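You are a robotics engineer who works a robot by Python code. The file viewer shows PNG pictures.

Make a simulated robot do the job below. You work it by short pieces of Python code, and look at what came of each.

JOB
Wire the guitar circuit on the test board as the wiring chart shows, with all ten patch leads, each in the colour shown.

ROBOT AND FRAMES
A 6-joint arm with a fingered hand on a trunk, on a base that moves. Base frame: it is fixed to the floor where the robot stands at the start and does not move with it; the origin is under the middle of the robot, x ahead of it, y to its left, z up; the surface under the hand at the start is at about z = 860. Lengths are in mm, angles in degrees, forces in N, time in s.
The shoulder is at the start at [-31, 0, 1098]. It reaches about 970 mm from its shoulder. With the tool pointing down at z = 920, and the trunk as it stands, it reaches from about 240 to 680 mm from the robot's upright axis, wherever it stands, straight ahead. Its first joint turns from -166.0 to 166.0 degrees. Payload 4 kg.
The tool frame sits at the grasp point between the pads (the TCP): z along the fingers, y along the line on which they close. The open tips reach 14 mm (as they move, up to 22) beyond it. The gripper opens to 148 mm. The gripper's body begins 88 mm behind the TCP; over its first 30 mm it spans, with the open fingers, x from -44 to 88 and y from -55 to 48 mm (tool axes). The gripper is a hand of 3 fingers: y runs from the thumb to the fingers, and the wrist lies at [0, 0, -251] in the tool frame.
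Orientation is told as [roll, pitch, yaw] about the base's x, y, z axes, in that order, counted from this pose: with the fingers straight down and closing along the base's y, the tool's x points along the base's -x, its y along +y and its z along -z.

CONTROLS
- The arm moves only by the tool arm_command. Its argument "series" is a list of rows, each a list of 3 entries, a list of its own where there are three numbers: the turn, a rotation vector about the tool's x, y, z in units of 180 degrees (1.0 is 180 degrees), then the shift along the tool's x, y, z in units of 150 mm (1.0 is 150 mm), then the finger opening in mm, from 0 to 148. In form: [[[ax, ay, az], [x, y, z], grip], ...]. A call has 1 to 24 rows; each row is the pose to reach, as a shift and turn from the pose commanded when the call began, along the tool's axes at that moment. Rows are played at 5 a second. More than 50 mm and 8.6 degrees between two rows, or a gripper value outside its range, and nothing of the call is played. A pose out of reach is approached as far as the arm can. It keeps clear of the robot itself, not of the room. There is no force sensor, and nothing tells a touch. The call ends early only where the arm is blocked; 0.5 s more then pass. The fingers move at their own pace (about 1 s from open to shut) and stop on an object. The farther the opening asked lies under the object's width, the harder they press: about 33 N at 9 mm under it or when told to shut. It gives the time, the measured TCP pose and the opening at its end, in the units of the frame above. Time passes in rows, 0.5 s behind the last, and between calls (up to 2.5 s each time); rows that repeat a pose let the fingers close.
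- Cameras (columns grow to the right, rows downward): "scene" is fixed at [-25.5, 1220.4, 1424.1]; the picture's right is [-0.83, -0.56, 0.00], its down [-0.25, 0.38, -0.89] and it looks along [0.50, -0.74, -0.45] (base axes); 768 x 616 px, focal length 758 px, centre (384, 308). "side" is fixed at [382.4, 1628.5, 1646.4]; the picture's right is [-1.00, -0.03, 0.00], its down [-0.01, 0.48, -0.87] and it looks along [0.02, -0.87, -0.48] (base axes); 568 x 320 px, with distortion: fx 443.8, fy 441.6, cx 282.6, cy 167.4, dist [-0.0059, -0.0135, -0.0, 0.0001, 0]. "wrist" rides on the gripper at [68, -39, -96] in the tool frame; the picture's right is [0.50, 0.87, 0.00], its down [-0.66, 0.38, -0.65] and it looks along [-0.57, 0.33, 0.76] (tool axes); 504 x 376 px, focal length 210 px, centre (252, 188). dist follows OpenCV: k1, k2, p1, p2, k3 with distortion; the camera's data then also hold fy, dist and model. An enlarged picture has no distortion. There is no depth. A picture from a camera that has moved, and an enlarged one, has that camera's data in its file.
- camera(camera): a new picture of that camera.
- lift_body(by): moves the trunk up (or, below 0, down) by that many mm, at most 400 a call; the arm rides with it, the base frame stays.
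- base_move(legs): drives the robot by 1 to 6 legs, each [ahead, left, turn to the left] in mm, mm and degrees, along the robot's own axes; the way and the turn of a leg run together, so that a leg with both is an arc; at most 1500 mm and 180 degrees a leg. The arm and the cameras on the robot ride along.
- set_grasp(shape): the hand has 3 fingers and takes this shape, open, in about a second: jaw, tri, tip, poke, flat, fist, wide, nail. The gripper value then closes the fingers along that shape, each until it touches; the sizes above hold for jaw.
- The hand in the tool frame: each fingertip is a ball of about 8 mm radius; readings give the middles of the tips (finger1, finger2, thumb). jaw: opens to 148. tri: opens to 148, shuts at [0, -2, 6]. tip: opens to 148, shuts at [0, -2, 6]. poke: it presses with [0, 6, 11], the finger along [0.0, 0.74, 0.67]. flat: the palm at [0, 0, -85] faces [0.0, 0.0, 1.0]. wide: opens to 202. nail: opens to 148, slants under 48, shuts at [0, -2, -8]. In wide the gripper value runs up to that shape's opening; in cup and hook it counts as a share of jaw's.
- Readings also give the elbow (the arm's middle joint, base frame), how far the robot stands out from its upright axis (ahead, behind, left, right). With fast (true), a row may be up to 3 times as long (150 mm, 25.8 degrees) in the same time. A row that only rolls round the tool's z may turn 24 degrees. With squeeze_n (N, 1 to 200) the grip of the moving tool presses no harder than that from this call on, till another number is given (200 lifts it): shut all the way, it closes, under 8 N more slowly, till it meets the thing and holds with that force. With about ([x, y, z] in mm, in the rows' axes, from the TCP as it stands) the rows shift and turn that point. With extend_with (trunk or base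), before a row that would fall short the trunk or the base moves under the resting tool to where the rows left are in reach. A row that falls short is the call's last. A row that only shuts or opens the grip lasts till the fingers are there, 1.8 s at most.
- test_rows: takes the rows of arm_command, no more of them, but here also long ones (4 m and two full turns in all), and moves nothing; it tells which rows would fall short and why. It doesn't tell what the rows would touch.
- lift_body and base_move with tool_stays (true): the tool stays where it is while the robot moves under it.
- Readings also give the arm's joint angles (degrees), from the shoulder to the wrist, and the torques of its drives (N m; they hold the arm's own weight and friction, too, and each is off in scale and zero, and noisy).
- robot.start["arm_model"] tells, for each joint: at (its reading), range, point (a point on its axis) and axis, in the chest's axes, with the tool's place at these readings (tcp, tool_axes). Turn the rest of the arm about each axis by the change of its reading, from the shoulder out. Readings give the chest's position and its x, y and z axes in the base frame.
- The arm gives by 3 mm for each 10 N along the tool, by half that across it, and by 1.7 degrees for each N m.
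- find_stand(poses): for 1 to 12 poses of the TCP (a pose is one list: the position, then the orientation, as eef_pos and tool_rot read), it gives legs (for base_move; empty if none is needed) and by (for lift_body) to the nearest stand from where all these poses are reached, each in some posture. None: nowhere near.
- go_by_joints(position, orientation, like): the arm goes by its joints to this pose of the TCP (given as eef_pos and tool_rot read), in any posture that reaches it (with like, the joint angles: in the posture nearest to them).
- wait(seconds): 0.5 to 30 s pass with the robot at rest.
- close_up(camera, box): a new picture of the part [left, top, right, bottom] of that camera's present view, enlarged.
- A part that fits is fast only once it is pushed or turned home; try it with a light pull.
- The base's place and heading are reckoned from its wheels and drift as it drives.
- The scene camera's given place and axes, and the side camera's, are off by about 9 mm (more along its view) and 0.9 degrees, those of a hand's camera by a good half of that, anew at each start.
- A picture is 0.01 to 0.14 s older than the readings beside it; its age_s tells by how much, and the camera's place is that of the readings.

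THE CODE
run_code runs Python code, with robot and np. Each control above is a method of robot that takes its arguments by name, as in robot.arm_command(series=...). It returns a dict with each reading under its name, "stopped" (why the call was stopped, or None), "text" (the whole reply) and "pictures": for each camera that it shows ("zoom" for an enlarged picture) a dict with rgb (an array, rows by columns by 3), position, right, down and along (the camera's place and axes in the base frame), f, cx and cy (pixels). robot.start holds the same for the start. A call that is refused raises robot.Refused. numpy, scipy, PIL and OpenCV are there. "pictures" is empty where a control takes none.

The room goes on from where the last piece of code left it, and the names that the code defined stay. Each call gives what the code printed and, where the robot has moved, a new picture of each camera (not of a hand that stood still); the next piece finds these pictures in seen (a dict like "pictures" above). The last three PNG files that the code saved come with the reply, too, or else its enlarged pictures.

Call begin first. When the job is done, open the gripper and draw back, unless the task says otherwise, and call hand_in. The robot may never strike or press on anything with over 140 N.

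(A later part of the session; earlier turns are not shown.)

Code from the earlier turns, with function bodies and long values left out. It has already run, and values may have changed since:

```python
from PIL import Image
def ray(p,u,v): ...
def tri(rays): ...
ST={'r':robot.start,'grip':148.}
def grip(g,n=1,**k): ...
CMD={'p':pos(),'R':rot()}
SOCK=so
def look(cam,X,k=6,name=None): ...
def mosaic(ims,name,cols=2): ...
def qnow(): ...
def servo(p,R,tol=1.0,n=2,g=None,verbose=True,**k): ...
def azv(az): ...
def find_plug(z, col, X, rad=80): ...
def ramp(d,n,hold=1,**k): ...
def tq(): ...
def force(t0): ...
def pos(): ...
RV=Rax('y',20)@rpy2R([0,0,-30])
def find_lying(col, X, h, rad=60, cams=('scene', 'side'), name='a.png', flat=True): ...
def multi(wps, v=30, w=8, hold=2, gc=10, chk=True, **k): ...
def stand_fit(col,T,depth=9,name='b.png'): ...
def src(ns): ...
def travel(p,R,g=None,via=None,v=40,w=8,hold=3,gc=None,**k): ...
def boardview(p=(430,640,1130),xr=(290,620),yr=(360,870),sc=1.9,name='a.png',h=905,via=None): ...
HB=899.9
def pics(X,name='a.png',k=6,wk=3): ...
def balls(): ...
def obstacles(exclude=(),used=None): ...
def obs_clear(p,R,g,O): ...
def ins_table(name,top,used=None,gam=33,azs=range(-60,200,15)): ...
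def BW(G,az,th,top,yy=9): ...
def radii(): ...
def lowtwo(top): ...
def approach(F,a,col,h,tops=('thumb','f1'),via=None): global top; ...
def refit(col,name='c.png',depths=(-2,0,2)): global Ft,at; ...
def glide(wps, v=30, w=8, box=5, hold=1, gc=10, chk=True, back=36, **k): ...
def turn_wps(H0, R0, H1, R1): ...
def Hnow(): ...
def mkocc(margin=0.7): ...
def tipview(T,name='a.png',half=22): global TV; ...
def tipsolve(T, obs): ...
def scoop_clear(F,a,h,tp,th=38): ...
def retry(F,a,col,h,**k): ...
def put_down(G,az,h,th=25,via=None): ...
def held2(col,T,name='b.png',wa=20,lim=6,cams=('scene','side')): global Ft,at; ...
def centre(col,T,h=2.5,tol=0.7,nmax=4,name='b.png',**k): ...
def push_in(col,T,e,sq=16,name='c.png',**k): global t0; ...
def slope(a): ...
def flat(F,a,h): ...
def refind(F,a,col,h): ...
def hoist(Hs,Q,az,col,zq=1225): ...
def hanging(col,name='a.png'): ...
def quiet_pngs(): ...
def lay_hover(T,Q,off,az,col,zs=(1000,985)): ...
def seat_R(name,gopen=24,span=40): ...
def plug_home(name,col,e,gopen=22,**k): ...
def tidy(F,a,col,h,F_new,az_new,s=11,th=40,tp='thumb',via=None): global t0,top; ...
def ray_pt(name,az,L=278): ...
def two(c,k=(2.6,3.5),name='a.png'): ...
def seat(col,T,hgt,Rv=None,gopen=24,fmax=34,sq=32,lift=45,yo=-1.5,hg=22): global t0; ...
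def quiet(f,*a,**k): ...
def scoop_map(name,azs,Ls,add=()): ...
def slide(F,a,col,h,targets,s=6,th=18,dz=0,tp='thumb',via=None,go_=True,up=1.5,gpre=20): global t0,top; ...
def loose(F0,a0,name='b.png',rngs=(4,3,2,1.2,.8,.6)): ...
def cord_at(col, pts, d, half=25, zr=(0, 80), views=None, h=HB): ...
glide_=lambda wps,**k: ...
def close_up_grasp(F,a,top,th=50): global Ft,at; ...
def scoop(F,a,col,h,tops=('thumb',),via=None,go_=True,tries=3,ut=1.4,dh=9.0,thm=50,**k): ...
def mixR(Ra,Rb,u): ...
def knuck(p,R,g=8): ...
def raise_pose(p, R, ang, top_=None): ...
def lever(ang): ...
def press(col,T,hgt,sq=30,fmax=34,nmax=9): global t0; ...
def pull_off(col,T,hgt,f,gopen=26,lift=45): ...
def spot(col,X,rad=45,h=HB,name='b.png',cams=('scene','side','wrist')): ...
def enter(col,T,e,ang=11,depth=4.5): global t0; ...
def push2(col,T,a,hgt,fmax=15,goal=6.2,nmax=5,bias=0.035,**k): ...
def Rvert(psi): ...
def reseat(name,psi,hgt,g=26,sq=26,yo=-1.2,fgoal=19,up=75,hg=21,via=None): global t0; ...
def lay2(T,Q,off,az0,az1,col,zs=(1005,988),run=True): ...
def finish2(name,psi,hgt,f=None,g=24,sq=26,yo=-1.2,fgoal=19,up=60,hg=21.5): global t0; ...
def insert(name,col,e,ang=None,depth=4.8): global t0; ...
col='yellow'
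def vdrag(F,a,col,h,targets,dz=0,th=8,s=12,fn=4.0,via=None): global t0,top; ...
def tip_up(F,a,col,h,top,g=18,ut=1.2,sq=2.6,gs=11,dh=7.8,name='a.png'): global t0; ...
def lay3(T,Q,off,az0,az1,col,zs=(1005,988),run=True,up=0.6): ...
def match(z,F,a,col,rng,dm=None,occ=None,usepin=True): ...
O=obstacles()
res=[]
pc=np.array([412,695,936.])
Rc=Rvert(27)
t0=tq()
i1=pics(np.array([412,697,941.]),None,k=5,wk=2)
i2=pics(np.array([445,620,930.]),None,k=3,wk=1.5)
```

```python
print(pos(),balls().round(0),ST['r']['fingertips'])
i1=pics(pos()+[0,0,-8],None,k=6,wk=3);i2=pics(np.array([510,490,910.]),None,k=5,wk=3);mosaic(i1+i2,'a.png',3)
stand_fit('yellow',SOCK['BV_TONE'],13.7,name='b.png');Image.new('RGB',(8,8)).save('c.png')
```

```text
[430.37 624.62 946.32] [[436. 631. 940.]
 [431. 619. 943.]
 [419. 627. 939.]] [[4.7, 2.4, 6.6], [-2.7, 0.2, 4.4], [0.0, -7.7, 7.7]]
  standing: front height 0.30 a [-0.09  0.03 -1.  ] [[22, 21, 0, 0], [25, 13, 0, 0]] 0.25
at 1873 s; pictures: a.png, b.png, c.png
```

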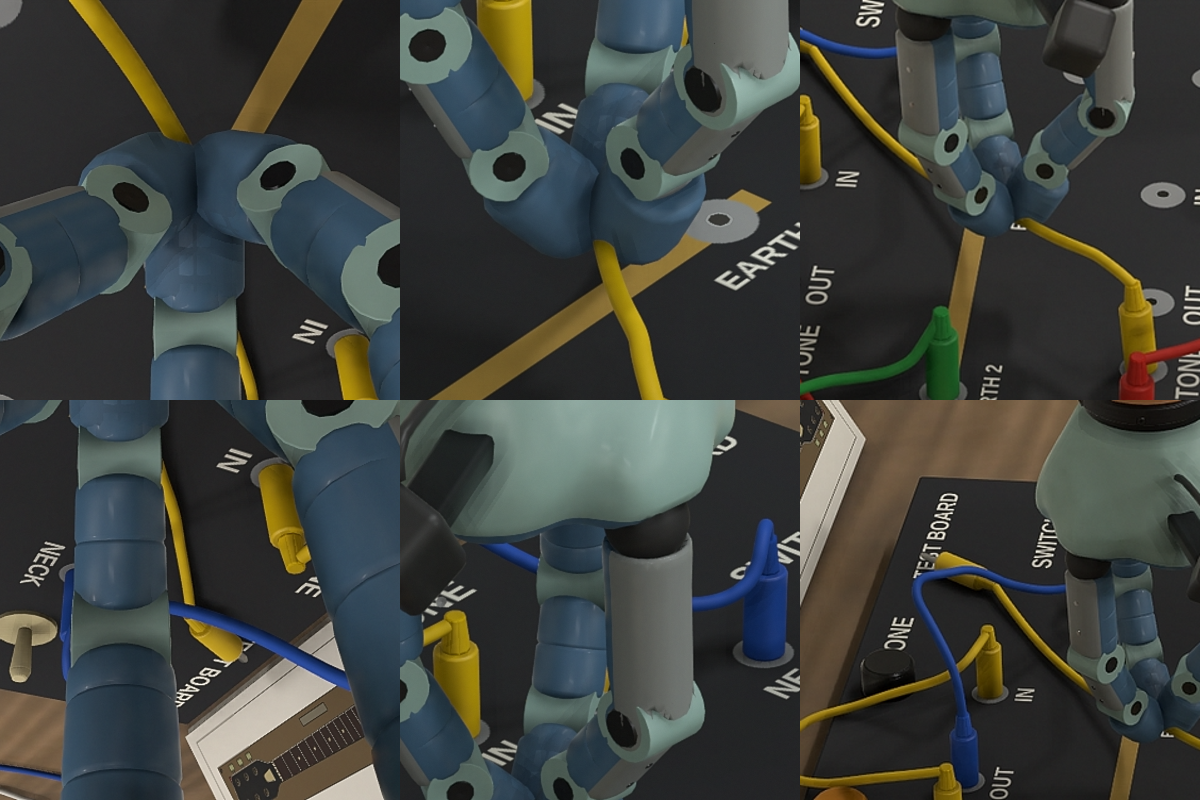

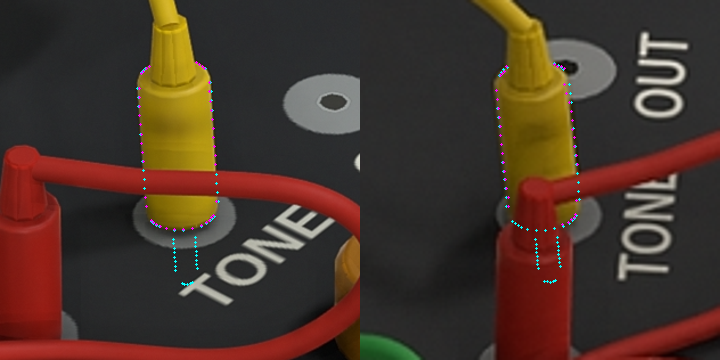

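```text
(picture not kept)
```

```python
multi([([415,640,958],Rvert(-15))],v=8,w=5,hold=1,gc=0,verbose=False);print(radii(),force(t0).round(1))
grip(26,2,squeeze_n=200);ramp([0,0,25],2,hold=2)
cq=cord_at(col,[(402,650),(412,638),(425,622),(440,600)],azv(-52),half=25,zr=(0,80))
stand_fit('yellow',SOCK['BV_TONE'],13.7,name=None)
i1=pics(np.array([425,620,935.]),None,k=3,wk=1.5);mosaic(i1,'a.png',3);Image.new('RGB',(8,8)).save('b.png');Image.new('RGB',(8,8)).save('c.png')
```

```text
[5.3 2.4 7.7] [-0.3 -0.2  0. ]
[416.  660.9 963. ] score 0.96 spread [0.8 0.6 1.5]
[426.9 649.6 955.6] score 0.79 spread [0.4 0.3 1. ]
[440.9 634.4 912.9] score 0.16 spread [ 3.4  2.7 15. ]
[455.5 612.1 936.4] score 0.60 spread [0.4 0.3 0.8]
  standing: front height 0.35 a [ 0.02 -0.01 -1.  ] [[22, 21, 0, 0], [20, 13, 0, 0]] 0.13
at 1877 s; pictures: scene, wrist, side, a.png, b.png, c.png
```

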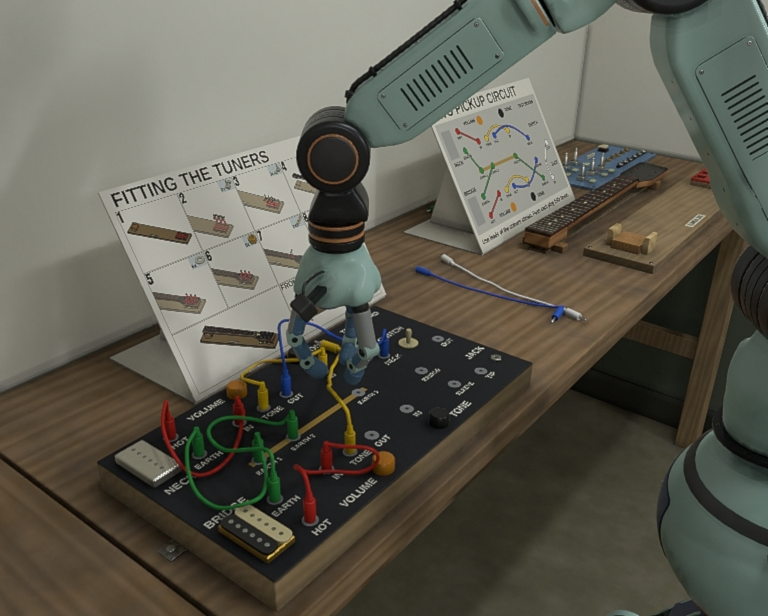

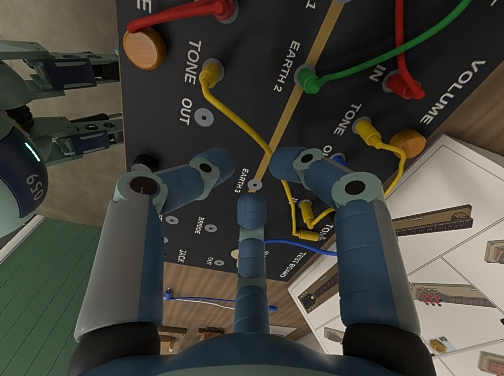

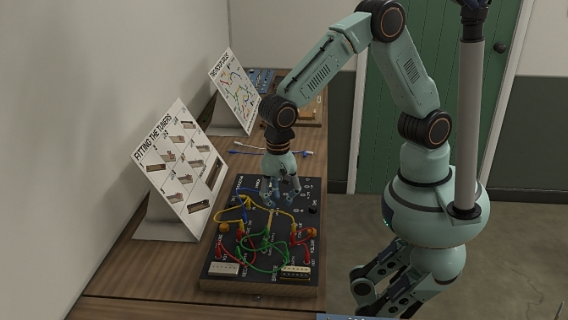

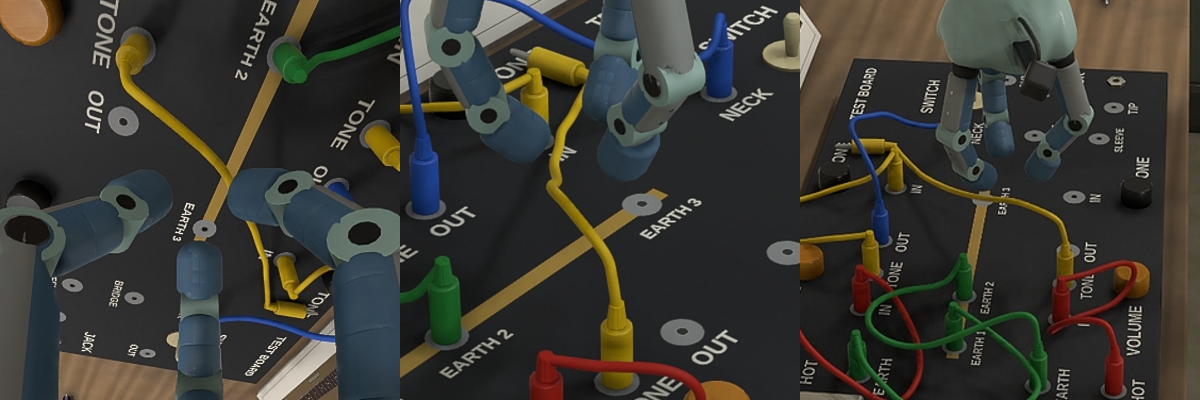

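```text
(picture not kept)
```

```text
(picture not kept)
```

```python
Rc=Rvert(-23);C_=np.array([441,631,946.]);pc=C_-azv(37)*4+[0,0,-13]
print({k:round(v,1) for k,v in obs_clear(pc,Rc,34,O).items() if v<15})
multi([(CMD['p']+[0,0,12],CMD['R']),(pc+[0,0,55],Rc)],g=34,v=15,hold=2,gc=34,verbose=False);servo(pc+[0,0,55],Rc,verbose=False)
cq=cord_at(col,[(441,631)],azv(-53),half=15,zr=(25,70))
ramp([0,0,-55],5,hold=1);i1=pics(C_,None,k=5,wk=2);print(pos(),balls().round(0))
cq=cord_at(col,[(441,631)],azv(-53),half=15,zr=(15,70));mosaic(i1,'a.png',3)
```

```text
{}
[439.4 629.8 943.5] score 0.96 spread [0.7 0.5 1. ]
[436.88 629.1  931.72] [[460. 646. 926.]
 [440. 602. 927.]
 [411. 640. 926.]]
[439.8 630.1 943.1] score 0.96 spread [0.7 0.5 1. ]
at 1880 s; pictures: scene, wrist, side, a.png
```

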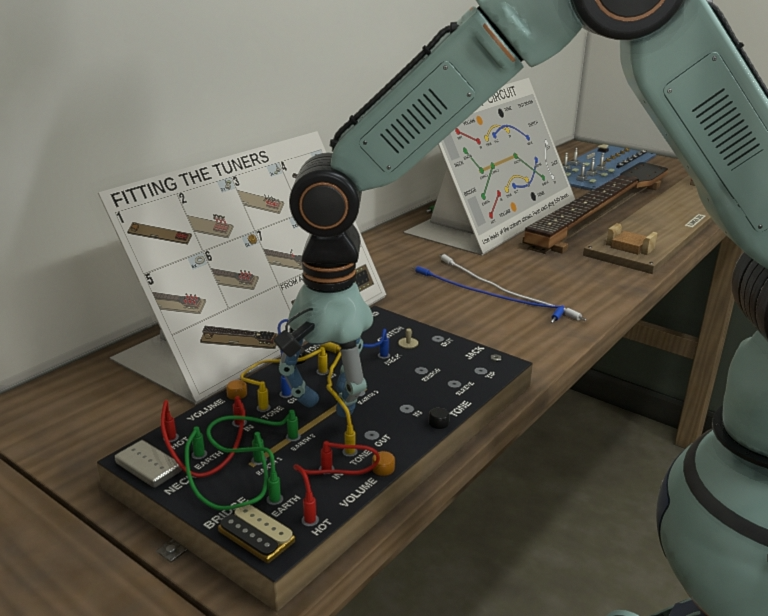

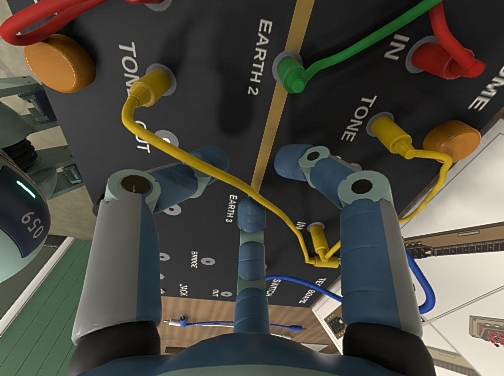

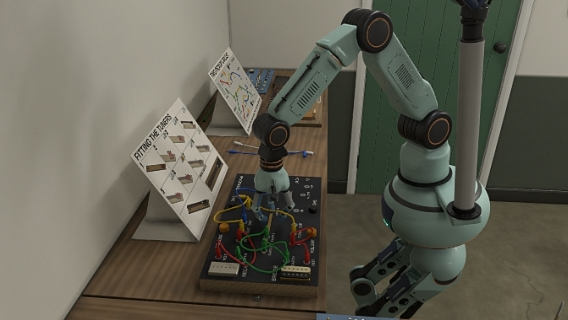

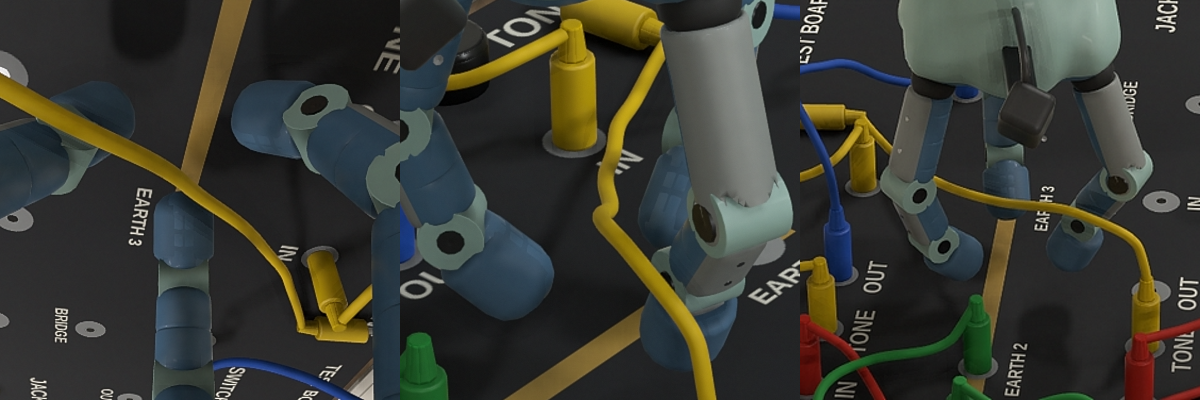

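```python
ramp([2,1,-2],1,hold=0);t0=tq();grip(0,2,squeeze_n=8);print(radii(),force(t0).round(1));i1=pics(C_,None,k=5,wk=2)
for p_ in ([432,618,950],[422,600,968]):
    multi([(p_,Rvert(-28))],v=10,w=5,hold=1,gc=0,verbose=False);f=force(t0);print(radii(),f.round(1))
    if np.linalg.norm(f)>4: break
i2=pics(np.array([450,580,945.]),None,k=3,wk=1.5);mosaic(i1+i2,'a.png',3)
```

```text
[7.5 7.6 5.9] [ 0.1 -0.   0.6]
[7.5 7.6 5.9] [-0.   0.1  1.5]
[7.5 7.6 5.9] [-0.9  0.3  1.8]
at 1885 s; pictures: scene, wrist, side, a.png
```

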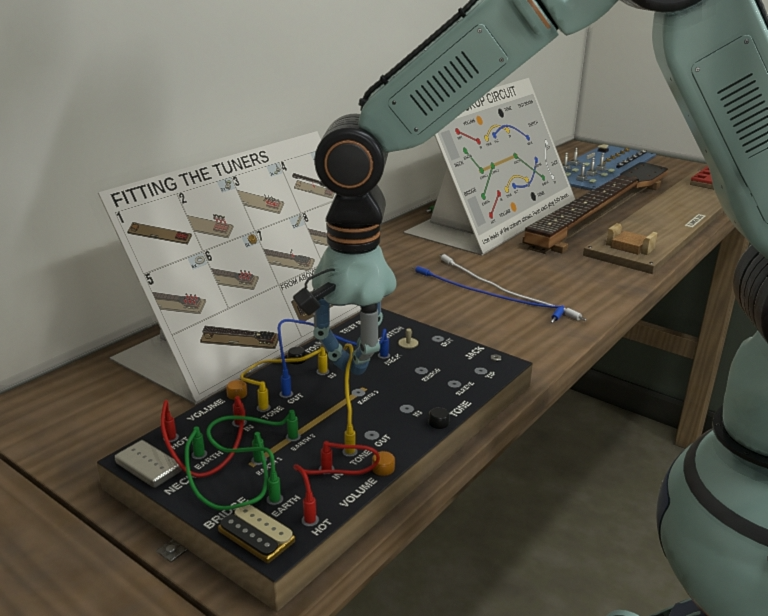

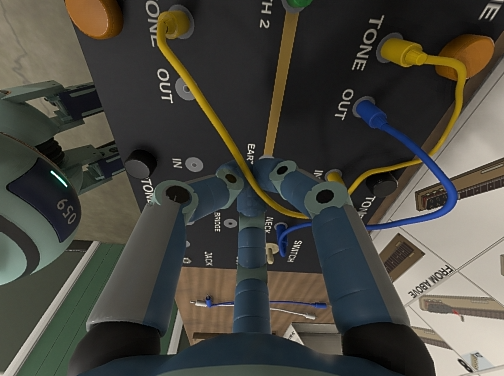

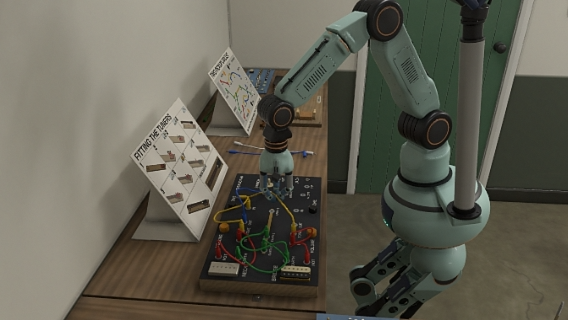

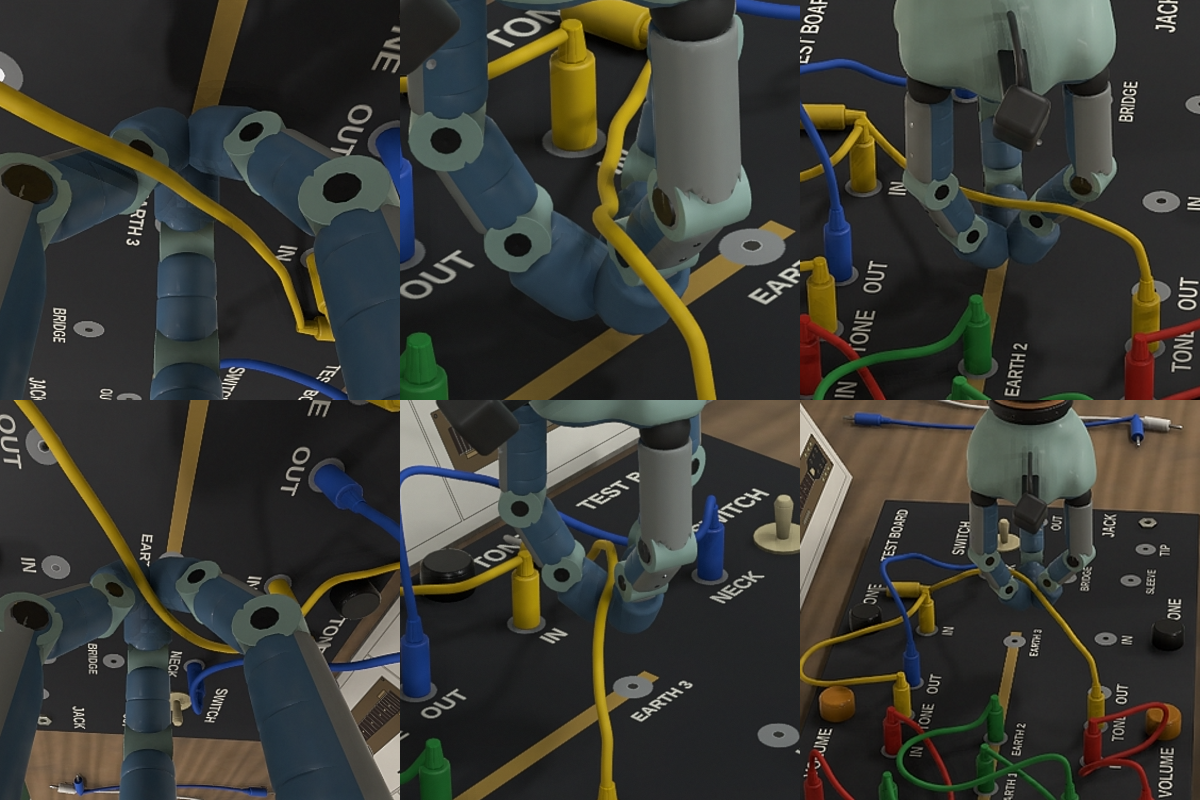

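```python
for p_,ps in (([405,580,975],-33),([388,560,975],-40),([376,542,968],-48)):
    multi([(p_,Rvert(ps))],v=10,w=5,hold=1,gc=0,verbose=False);f=force(t0);print(radii(),f.round(1))
    if np.linalg.norm(f)>4.5: break
i2=pics(np.array([420,560,945.]),None,k=3,wk=1.3);mosaic(i2,'a.png',3)
```

```text
[7.5 7.6 5.9] [-0.7 -0.1  4. ]
[6.  7.6 5.9] [-1.2  0.2  6.5]
at 1889 s; pictures: scene, wrist, side, a.png
```

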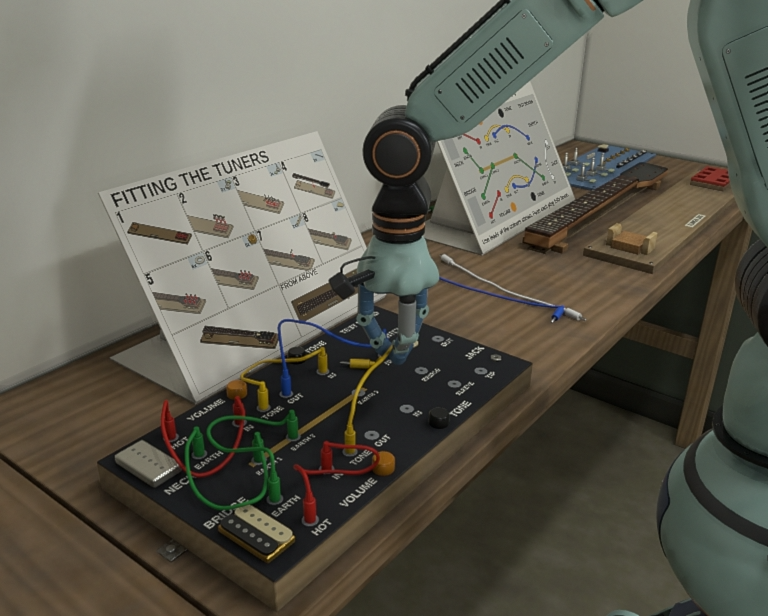

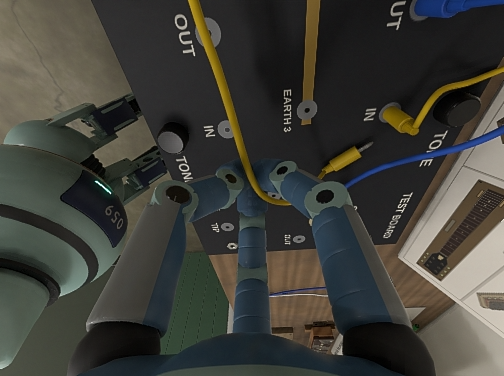

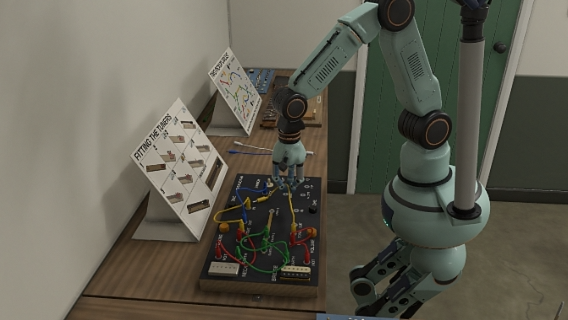

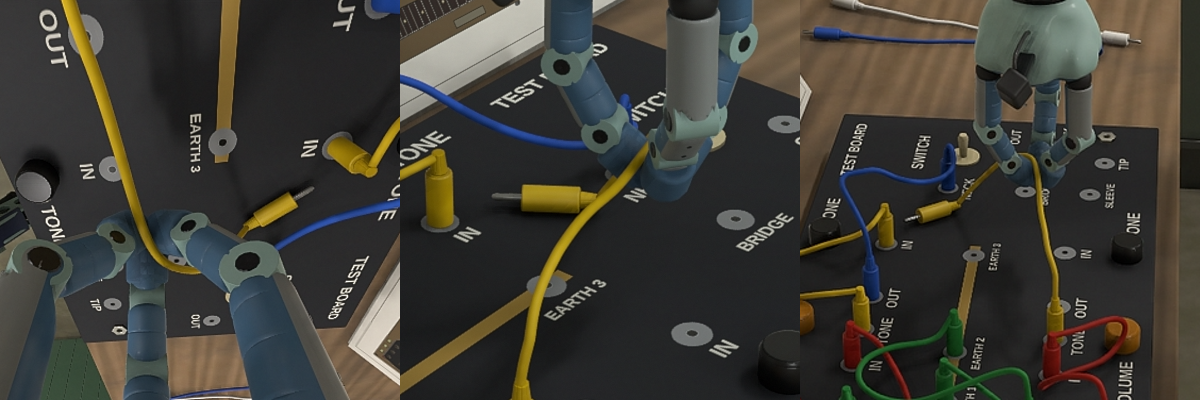

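```python
for p_,ps in (([372,540,968],-48),([360,515,955],-55),([356,492,940],-60)):
    multi([(p_,Rvert(ps))],v=10,w=5,hold=1,gc=0,verbose=False);f=force(t0);print(radii(),f.round(1))
    if np.linalg.norm(f[:2])>3.5 or f[2]<-2: break
i2=pics(np.array([385,510,925.]),None,k=3,wk=1.3);mosaic(i2,'a.png',3)
```

```text
[6.  7.6 5.9] [-1.3  0.8  8.4]
[6.  7.6 5.9] [-1.3  0.5 10.8]
[6.  7.6 5.9] [-1.1  0.3 13.1]
at 1893 s; pictures: scene, wrist, side, a.png
```

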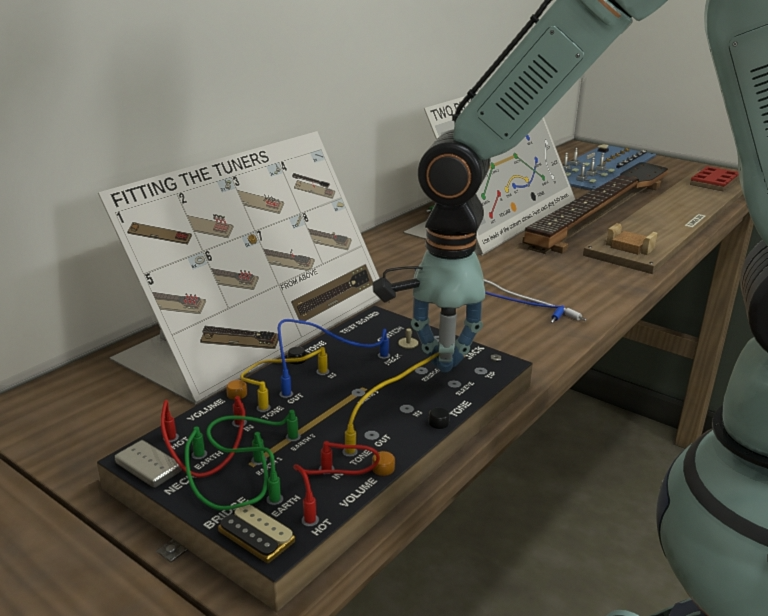

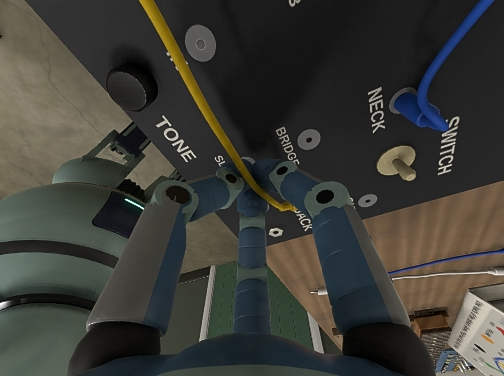

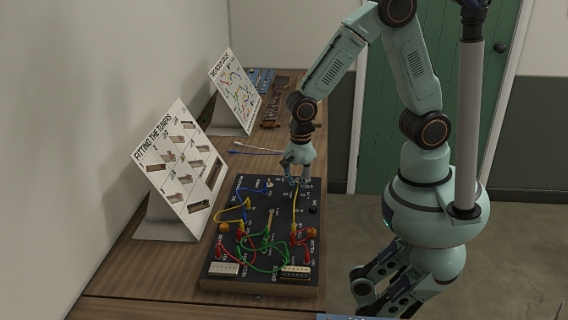

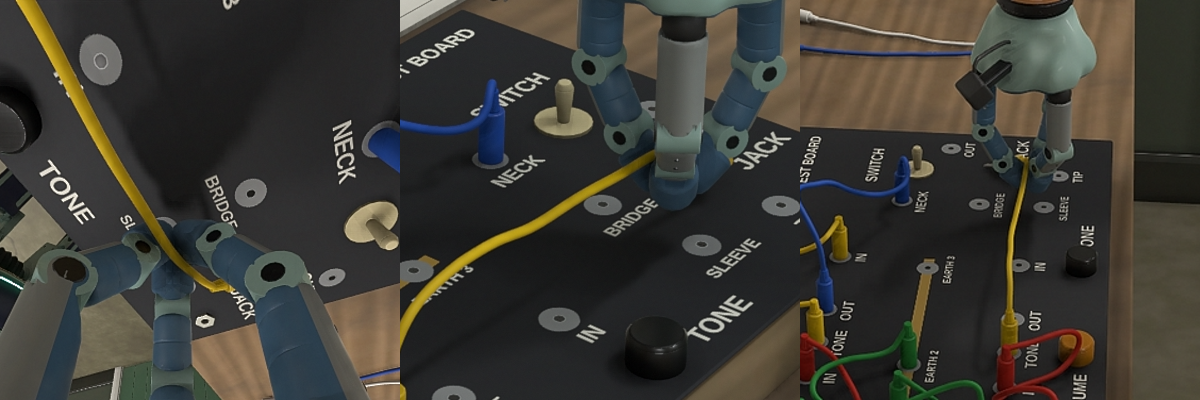

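```python
multi([([358,497,928],Rvert(-60)),([362,506,918.5],Rvert(-60))],v=7,w=5,hold=1,gc=0,verbose=False)
grip(34,3,squeeze_n=200);ramp([0,0,60],4,hold=1)
im=boardview(p=(400,530,1100),xr=(290,520),yr=(360,720),sc=2.6)
```

```text
at 1902 s; pictures: scene, wrist, side, a.png
```

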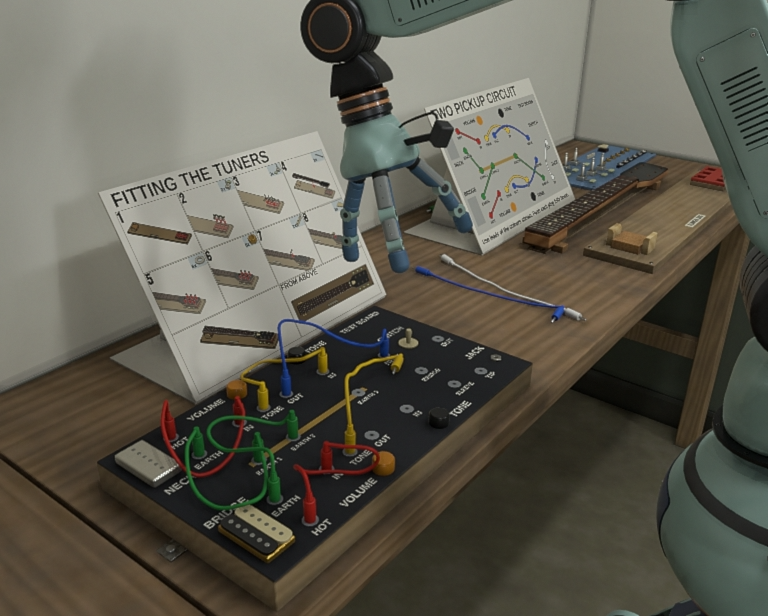

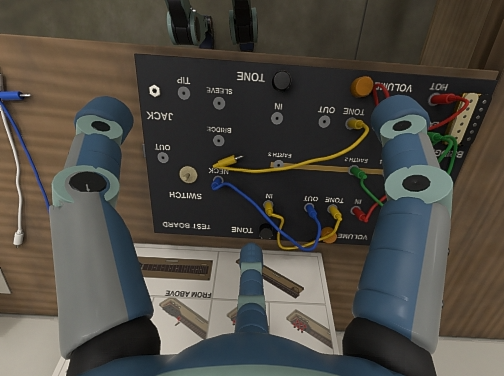

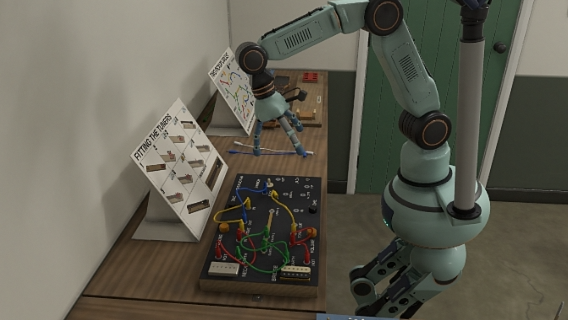

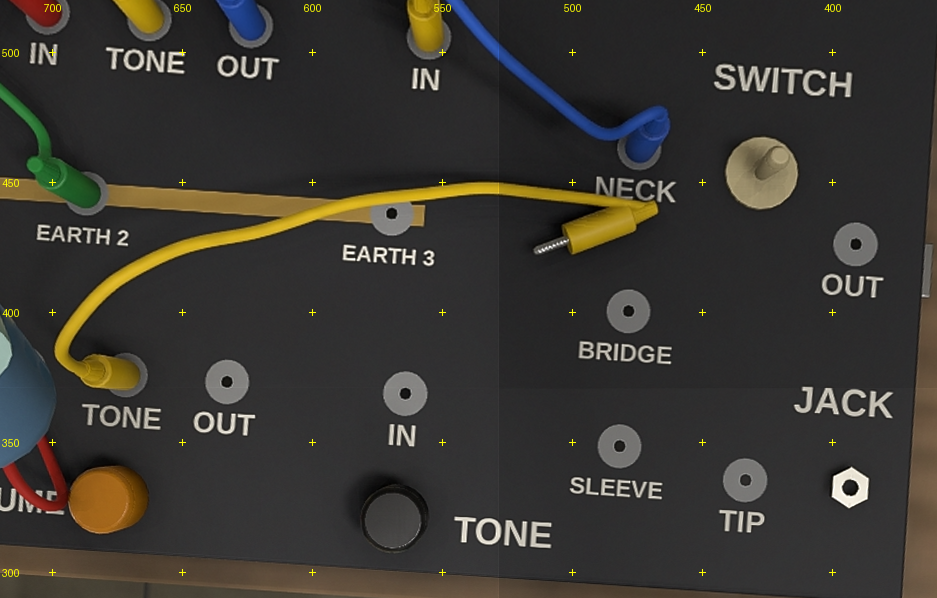

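```python
h=HB
F,a=find_lying(col,(433,490),h+6,40,('wrist','scene','side'),'b.png');F,a=flat(F,a,h)
print(F.round(1),[ (tp,quiet(scoop_clear,F,a,h,tp,44)) for tp in('thumb','f1','f2')])
for az in(110,135,160,180,-160,-135,-110,-90):
    print(az,[((x,y),quiet(scoop_clear,np.r_[x,y,h+6]+azv(az)*36,azv(az),h,'thumb',44)) for x,y in((440,468),(420,480),(420,500),(400,470),(400,490),(400,510),(380,480))])
O=obstacles();az=np.degrees(np.arctan2(a[1],a[0]))
for th in(0,18,30):
  for tp in('thumb','f1','f2'):
    G=F-a*10;G[2]=h+8;print(th,tp,[(dz,round(min(obs_clear(*BW(G,az+dz,th,tp,yy=10.5),20,O).values()))) for dz in(-20,0,20,160,180,200)])
```

```text
fit F [428.58 502.18 905.98] a [-0.35  0.94 -0.  ] [[8, 12, 0, 0], [26, 14, 0, 0], [25, 12, 0, 0]] 0.34
az 110
[428.6 502.2 905.9] [('thumb', -14), ('f1', -14), ('f2', -14)]
110 [((440, 468), -14), ((420, 480), -10), ((420, 500), -3), ((400, 470), 9), ((400, 490), 4), ((400, 510), 13), ((380, 480), 23)]
135 [((440, 468), -8), ((420, 480), -1), ((420, 500), 15), ((400, 470), 3), ((400, 490), 10), ((400, 510), 23), ((380, 480), 22)]
160 [((440, 468), -9), ((420, 480), 4), ((420, 500), 16), ((400, 470), 13), ((400, 490), 22), ((400, 510), 26), ((380, 480), 30)]
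180 [((440, 468), -8), ((420, 480), -3), ((420, 500), 3), ((400, 470), 8), ((400, 490), 17), ((400, 510), 15), ((380, 480), 27)]
-160 [((440, 468), -2), ((420, 480), 4), ((420, 500), -9), ((400, 470), 3), ((400, 490), 9), ((400, 510), 12), ((380, 480), 25)]
-135 [((440, 468), 1), ((420, 480), -14), ((420, 500), 3), ((400, 470), 4), ((400, 490), 5), ((400, 510), 18), ((380, 480), 22)]
-110 [((440, 468), -8), ((420, 480), -1), ((420, 500), 11), ((400, 470), 6), ((400, 490), 15), ((400, 510), 29), ((380, 480), 27)]
-90 [((440, 468), -13), ((420, 480), 4), ((420, 500), 16), ((400, 470), 15), ((400, 490), 26), ((400, 510), 27), ((380, 480), 36)]
0 thumb [(-20, 0), (0, 9), (20, 18), (160, 9), (180, 7), (200, -3)]
0 f1 [(-20, 0), (0, 9), (20, 18), (160, 9), (180, 7), (200, -3)]
0 f2 [(-20, 0), (0, 9), (20, 18), (160, 9), (180, 7), (200, -3)]
18 thumb [(-20, -8), (0, 2), (20, 13), (160, 9), (180, 9), (200, -2)]
18 f1 [(-20, -8), (0, 2), (20, 13), (160, 9), (180, 9), (200, -2)]
18 f2 [(-20, -8), (0, 2), (20, 13), (160, 9), (180, 9), (200, -2)]
30 thumb [(-20, -10), (0, -3), (20, 9), (160, 9), (180, 9), (200, 0)]
30 f1 [(-20, -10), (0, -3), (20, 9), (160, 9), (180, 9), (200, 0)]
30 f2 [(-20, -10), (0, -3), (20, 9), (160, 9), (180, 9), (200, 0)]
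at 1902 s; pictures: b.png
```

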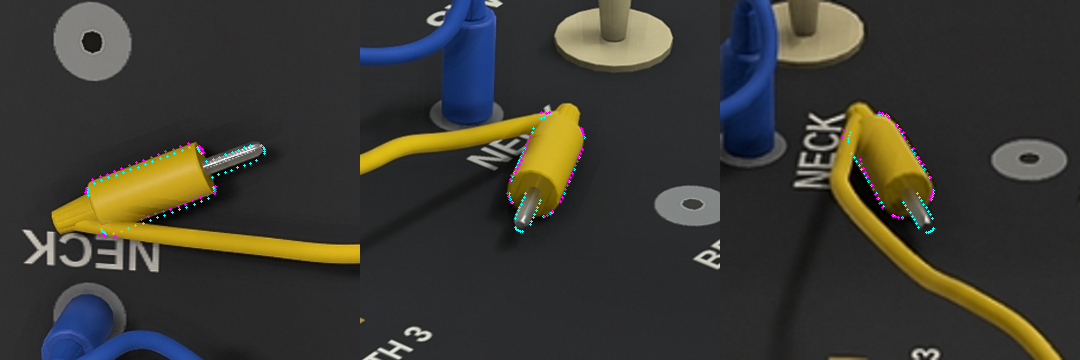

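```python
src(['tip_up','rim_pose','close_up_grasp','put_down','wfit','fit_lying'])
F1,a1=find_lying(col,(433,490),h+6,40,('wrist','scene','side'),'b.png',flat=False)
cq=cord_at(col,[(445,490),(447,510),(447,530),(443,570),(432,610),(420,660)],azv(-90),half=18,zr=(0,80))
Image.new('RGB',(8,8)).save('a.png');Image.new('RGB',(8,8)).save('c.png')
```

```text
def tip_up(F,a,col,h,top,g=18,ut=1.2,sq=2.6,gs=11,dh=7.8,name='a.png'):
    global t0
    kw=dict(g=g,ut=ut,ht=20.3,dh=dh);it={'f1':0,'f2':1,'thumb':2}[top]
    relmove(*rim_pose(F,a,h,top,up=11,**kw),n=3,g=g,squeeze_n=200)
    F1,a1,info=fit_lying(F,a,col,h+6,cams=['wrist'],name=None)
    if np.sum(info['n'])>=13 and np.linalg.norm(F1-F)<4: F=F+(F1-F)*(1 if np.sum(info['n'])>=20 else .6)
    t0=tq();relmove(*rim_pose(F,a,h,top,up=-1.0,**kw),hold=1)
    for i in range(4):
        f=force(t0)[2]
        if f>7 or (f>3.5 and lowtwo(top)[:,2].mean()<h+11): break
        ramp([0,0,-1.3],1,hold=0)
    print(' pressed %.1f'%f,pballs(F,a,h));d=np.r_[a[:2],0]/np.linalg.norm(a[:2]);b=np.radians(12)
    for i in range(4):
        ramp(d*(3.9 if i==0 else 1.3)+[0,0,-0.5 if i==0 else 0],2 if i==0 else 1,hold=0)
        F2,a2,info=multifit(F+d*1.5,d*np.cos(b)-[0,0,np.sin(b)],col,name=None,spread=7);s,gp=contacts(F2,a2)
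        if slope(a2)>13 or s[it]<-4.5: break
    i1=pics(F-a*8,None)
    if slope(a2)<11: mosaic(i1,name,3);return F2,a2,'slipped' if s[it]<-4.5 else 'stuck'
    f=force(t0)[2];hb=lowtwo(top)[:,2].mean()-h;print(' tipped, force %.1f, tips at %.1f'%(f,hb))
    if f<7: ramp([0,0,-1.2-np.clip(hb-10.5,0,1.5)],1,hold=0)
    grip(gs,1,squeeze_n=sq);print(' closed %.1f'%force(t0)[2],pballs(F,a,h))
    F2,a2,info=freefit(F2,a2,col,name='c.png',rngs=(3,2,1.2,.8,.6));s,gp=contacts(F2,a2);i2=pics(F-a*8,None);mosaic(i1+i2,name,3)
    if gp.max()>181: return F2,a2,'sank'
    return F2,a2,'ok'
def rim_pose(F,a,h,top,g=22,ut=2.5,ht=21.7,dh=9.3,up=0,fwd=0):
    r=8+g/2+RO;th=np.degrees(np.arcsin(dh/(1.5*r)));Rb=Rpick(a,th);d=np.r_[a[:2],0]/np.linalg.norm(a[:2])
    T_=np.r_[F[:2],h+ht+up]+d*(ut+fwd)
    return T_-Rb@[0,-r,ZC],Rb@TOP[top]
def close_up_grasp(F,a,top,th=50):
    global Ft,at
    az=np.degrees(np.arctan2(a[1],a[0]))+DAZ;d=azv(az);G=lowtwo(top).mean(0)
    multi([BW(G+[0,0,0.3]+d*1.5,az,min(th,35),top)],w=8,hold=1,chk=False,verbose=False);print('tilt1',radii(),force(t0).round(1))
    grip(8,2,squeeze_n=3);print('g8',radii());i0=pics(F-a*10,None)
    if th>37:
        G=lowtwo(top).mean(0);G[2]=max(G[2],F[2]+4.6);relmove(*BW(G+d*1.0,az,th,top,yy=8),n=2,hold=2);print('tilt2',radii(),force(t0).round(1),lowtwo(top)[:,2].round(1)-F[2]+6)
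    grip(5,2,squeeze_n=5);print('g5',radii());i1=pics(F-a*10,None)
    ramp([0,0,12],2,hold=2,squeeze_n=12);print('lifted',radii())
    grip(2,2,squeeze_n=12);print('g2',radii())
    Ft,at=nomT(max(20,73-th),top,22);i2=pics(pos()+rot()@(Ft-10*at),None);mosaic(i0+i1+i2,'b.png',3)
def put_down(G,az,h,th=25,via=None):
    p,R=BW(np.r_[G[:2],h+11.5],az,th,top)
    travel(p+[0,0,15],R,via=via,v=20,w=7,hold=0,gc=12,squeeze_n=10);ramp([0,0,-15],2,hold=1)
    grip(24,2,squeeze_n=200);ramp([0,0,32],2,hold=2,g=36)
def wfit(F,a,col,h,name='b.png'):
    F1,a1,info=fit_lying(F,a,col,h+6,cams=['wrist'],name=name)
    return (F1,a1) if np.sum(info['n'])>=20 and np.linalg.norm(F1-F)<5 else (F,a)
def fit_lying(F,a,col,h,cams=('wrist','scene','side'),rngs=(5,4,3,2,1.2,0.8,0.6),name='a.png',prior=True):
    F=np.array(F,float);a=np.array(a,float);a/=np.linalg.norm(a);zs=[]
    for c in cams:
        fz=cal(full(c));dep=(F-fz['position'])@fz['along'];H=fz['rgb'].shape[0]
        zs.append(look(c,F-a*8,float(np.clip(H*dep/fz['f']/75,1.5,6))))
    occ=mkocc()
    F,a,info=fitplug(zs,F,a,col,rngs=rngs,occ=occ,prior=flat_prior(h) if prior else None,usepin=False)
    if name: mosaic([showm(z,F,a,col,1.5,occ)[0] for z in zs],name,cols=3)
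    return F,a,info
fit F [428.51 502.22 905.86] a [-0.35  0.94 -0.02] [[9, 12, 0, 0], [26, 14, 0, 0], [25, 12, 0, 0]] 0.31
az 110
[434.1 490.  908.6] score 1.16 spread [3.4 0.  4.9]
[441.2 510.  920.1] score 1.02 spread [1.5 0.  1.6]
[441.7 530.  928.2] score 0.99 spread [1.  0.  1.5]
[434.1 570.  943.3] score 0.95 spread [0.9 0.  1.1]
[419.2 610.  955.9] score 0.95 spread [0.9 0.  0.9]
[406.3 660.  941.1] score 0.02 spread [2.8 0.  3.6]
at 1902 s; pictures: b.png, a.png, c.png
```

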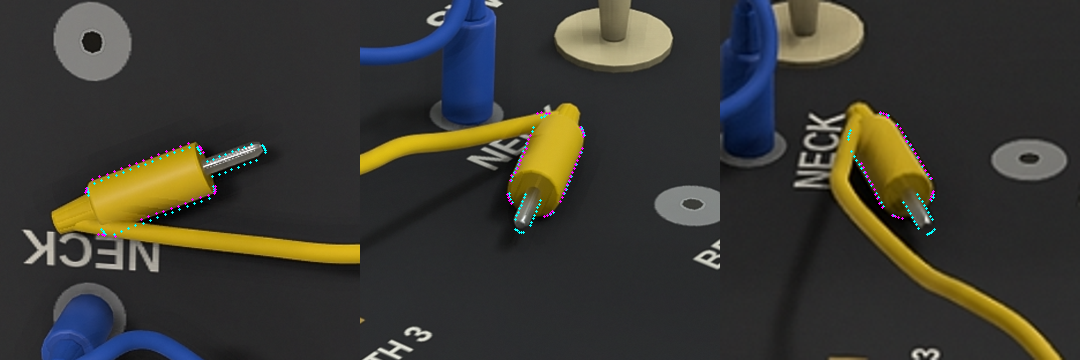

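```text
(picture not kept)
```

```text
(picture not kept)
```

```python
def cage(C_,d,psi,col,under=13,g=34):
    global t0
    Rc=Rvert(psi);n=azv(d+90);fs=[azv(psi+k) for k in(60,-60,180)];side=np.sign(max(fs,key=lambda v:abs(v@n))@n)
    pc=C_-n*side*3+[0,0,-under];c=obs_clear(pc,Rc,g,obstacles());print({k:round(v,1) for k,v in c.items() if v<15});assert min(c.values())>3
    travel(pc+[0,0,70],Rc,g=g,squeeze_n=200,hold=2);servo(pc+[0,0,70],Rc,verbose=False)
    ramp([0,0,-70],6,hold=1);cq=cord_at(col,[C_],azv(d),half=15,zr=(5,90))[0];print(pos().round(1),'cord above balls',round(cq[2]-balls()[:,2].mean(),1))
    i1=pics(C_,None,k=5,wk=2);t0=tq();grip(0,2,squeeze_n=8);print(radii(),force(t0).round(1));mosaic(i1+pics(C_,None,k=5,wk=2),'a.png',3)
cage(np.array([437.5,555,937.5]),-80,-50,col,under=15)
```

```text
{}
[431.3 553.9 927.3] score 0.05 spread [5.4 1.  6.7]
[438.9 554.6 920.7] cord above balls 11.9
[7.6 6.9 5.7] [0.1 0.1 0.6]
at 1910 s; pictures: scene, wrist, side, a.png
```

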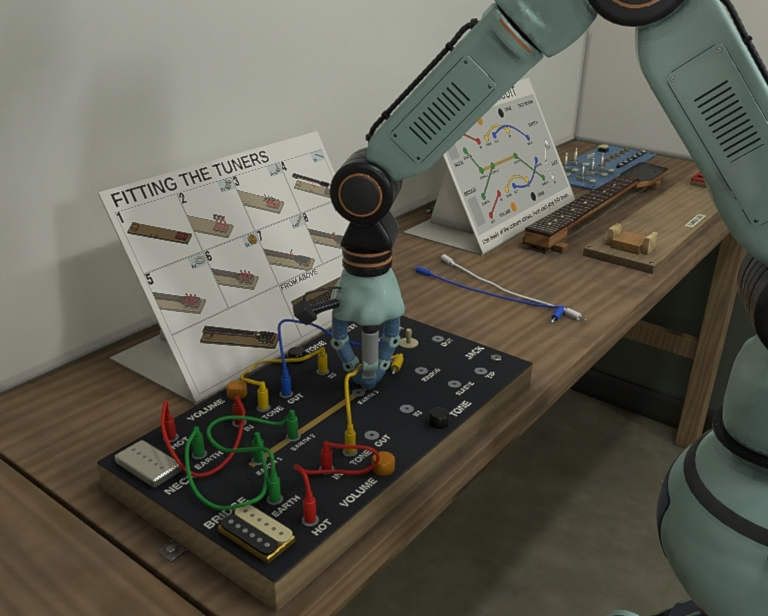

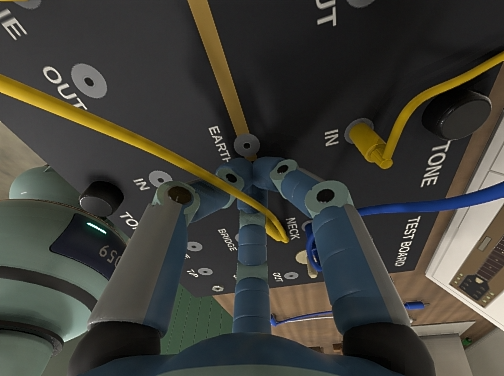

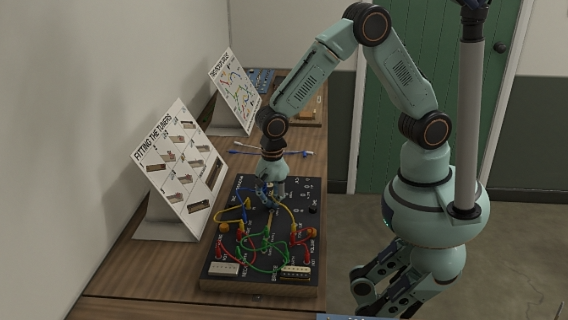

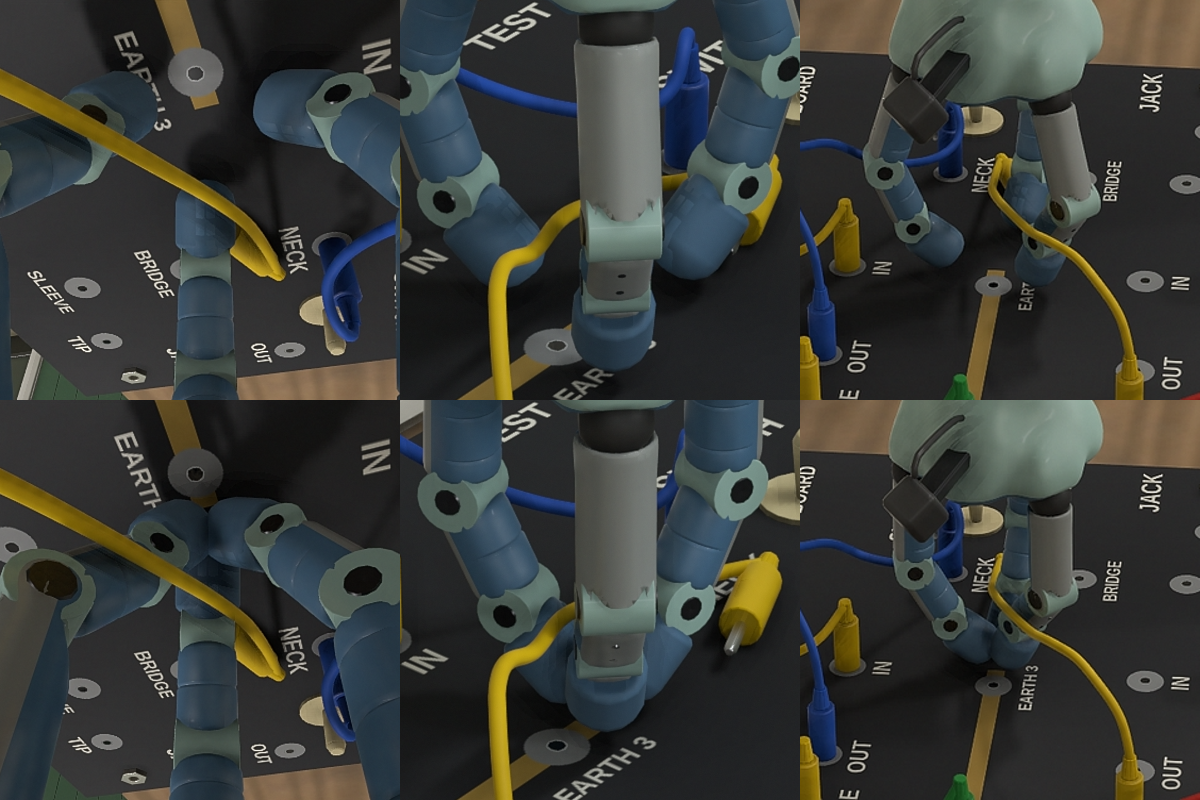

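```python
glide([(np.array([425,552,960.]),Rvert(-52)),(np.array([395,535,985.]),Rvert(-60)),(np.array([345,512,990.]),Rvert(-80))],v=10,w=5,box=3,hold=4,gc=0);print(radii(),force(t0).round(1))
i2=pics(np.array([355,495,950.]),None,k=3.5,wk=1.3);mosaic(i2,'a.png',3)
```

```text
[6.6 7.  5.7] [-1.3  0.8  8.5]
at 1916 s; pictures: scene, wrist, side, a.png
```

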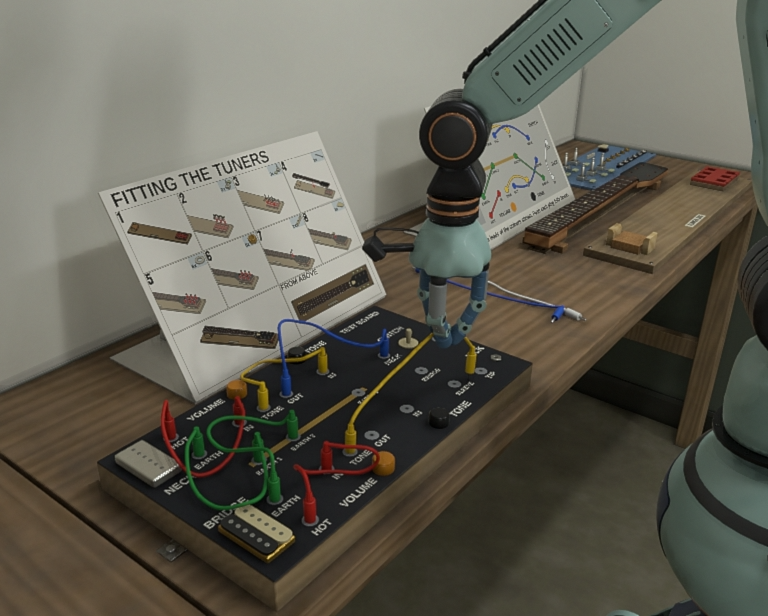

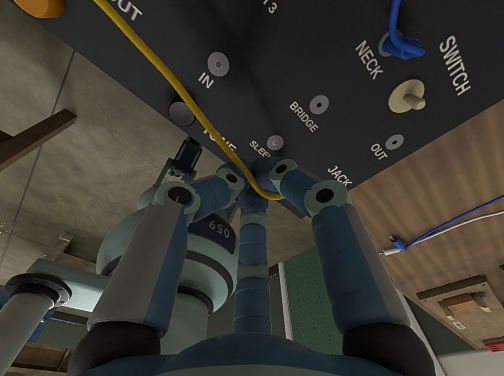

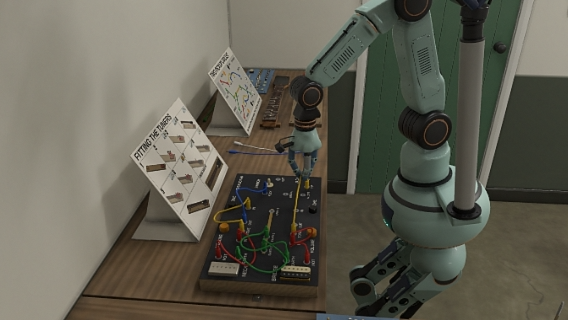

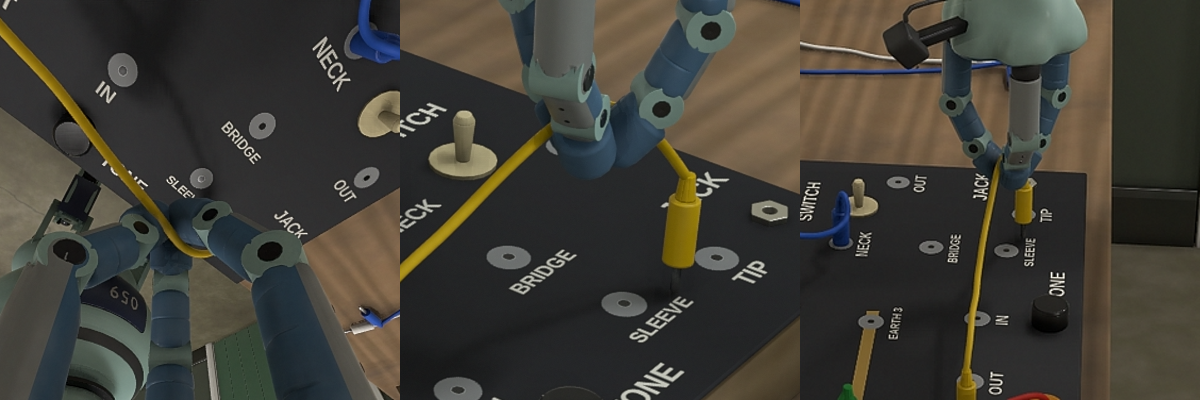

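```python
z2=[look(c,np.array([337,465,935.]),5) for c in('scene','side')];c=tri([ray(q,*find_plug(q,col,np.array([337,465,935.]),40)) for q in z2])[0];tip=c-[0,0,26.7];print(tip.round(0))
dz=tip[2]-HB;p0=pos();Rc=Rvert(-80)
wps=[(p0+[2,0,-dz+1],Rc),(p0+[16,0,-dz-4],Rc),(p0+[36,0,-dz-16],Rc),(p0+[52,0,-dz-36],Rc),(np.r_[p0[0]+62,p0[1]+2,922],Rc)]
print([w[0].round(0) for w in wps]);O=obstacles();print([round(min(obs_clear(p_,R_,34,O).values())) for p_,R_ in wps])
multi(wps,v=7,w=5,hold=2,gc=0,verbose=False)
i2=pics(np.array([380,480,915.]),None,k=3.5,wk=1.3);mosaic(i2,'a.png',3)
```

```text
[338. 462. 900.]
[array([350., 512., 992.]), array([364., 512., 987.]), array([384., 512., 975.]), array([400., 512., 955.]), array([410., 514., 922.])]
[63, 62, 57, 37, 20]
at 1920 s; pictures: scene, wrist, side, a.png
```

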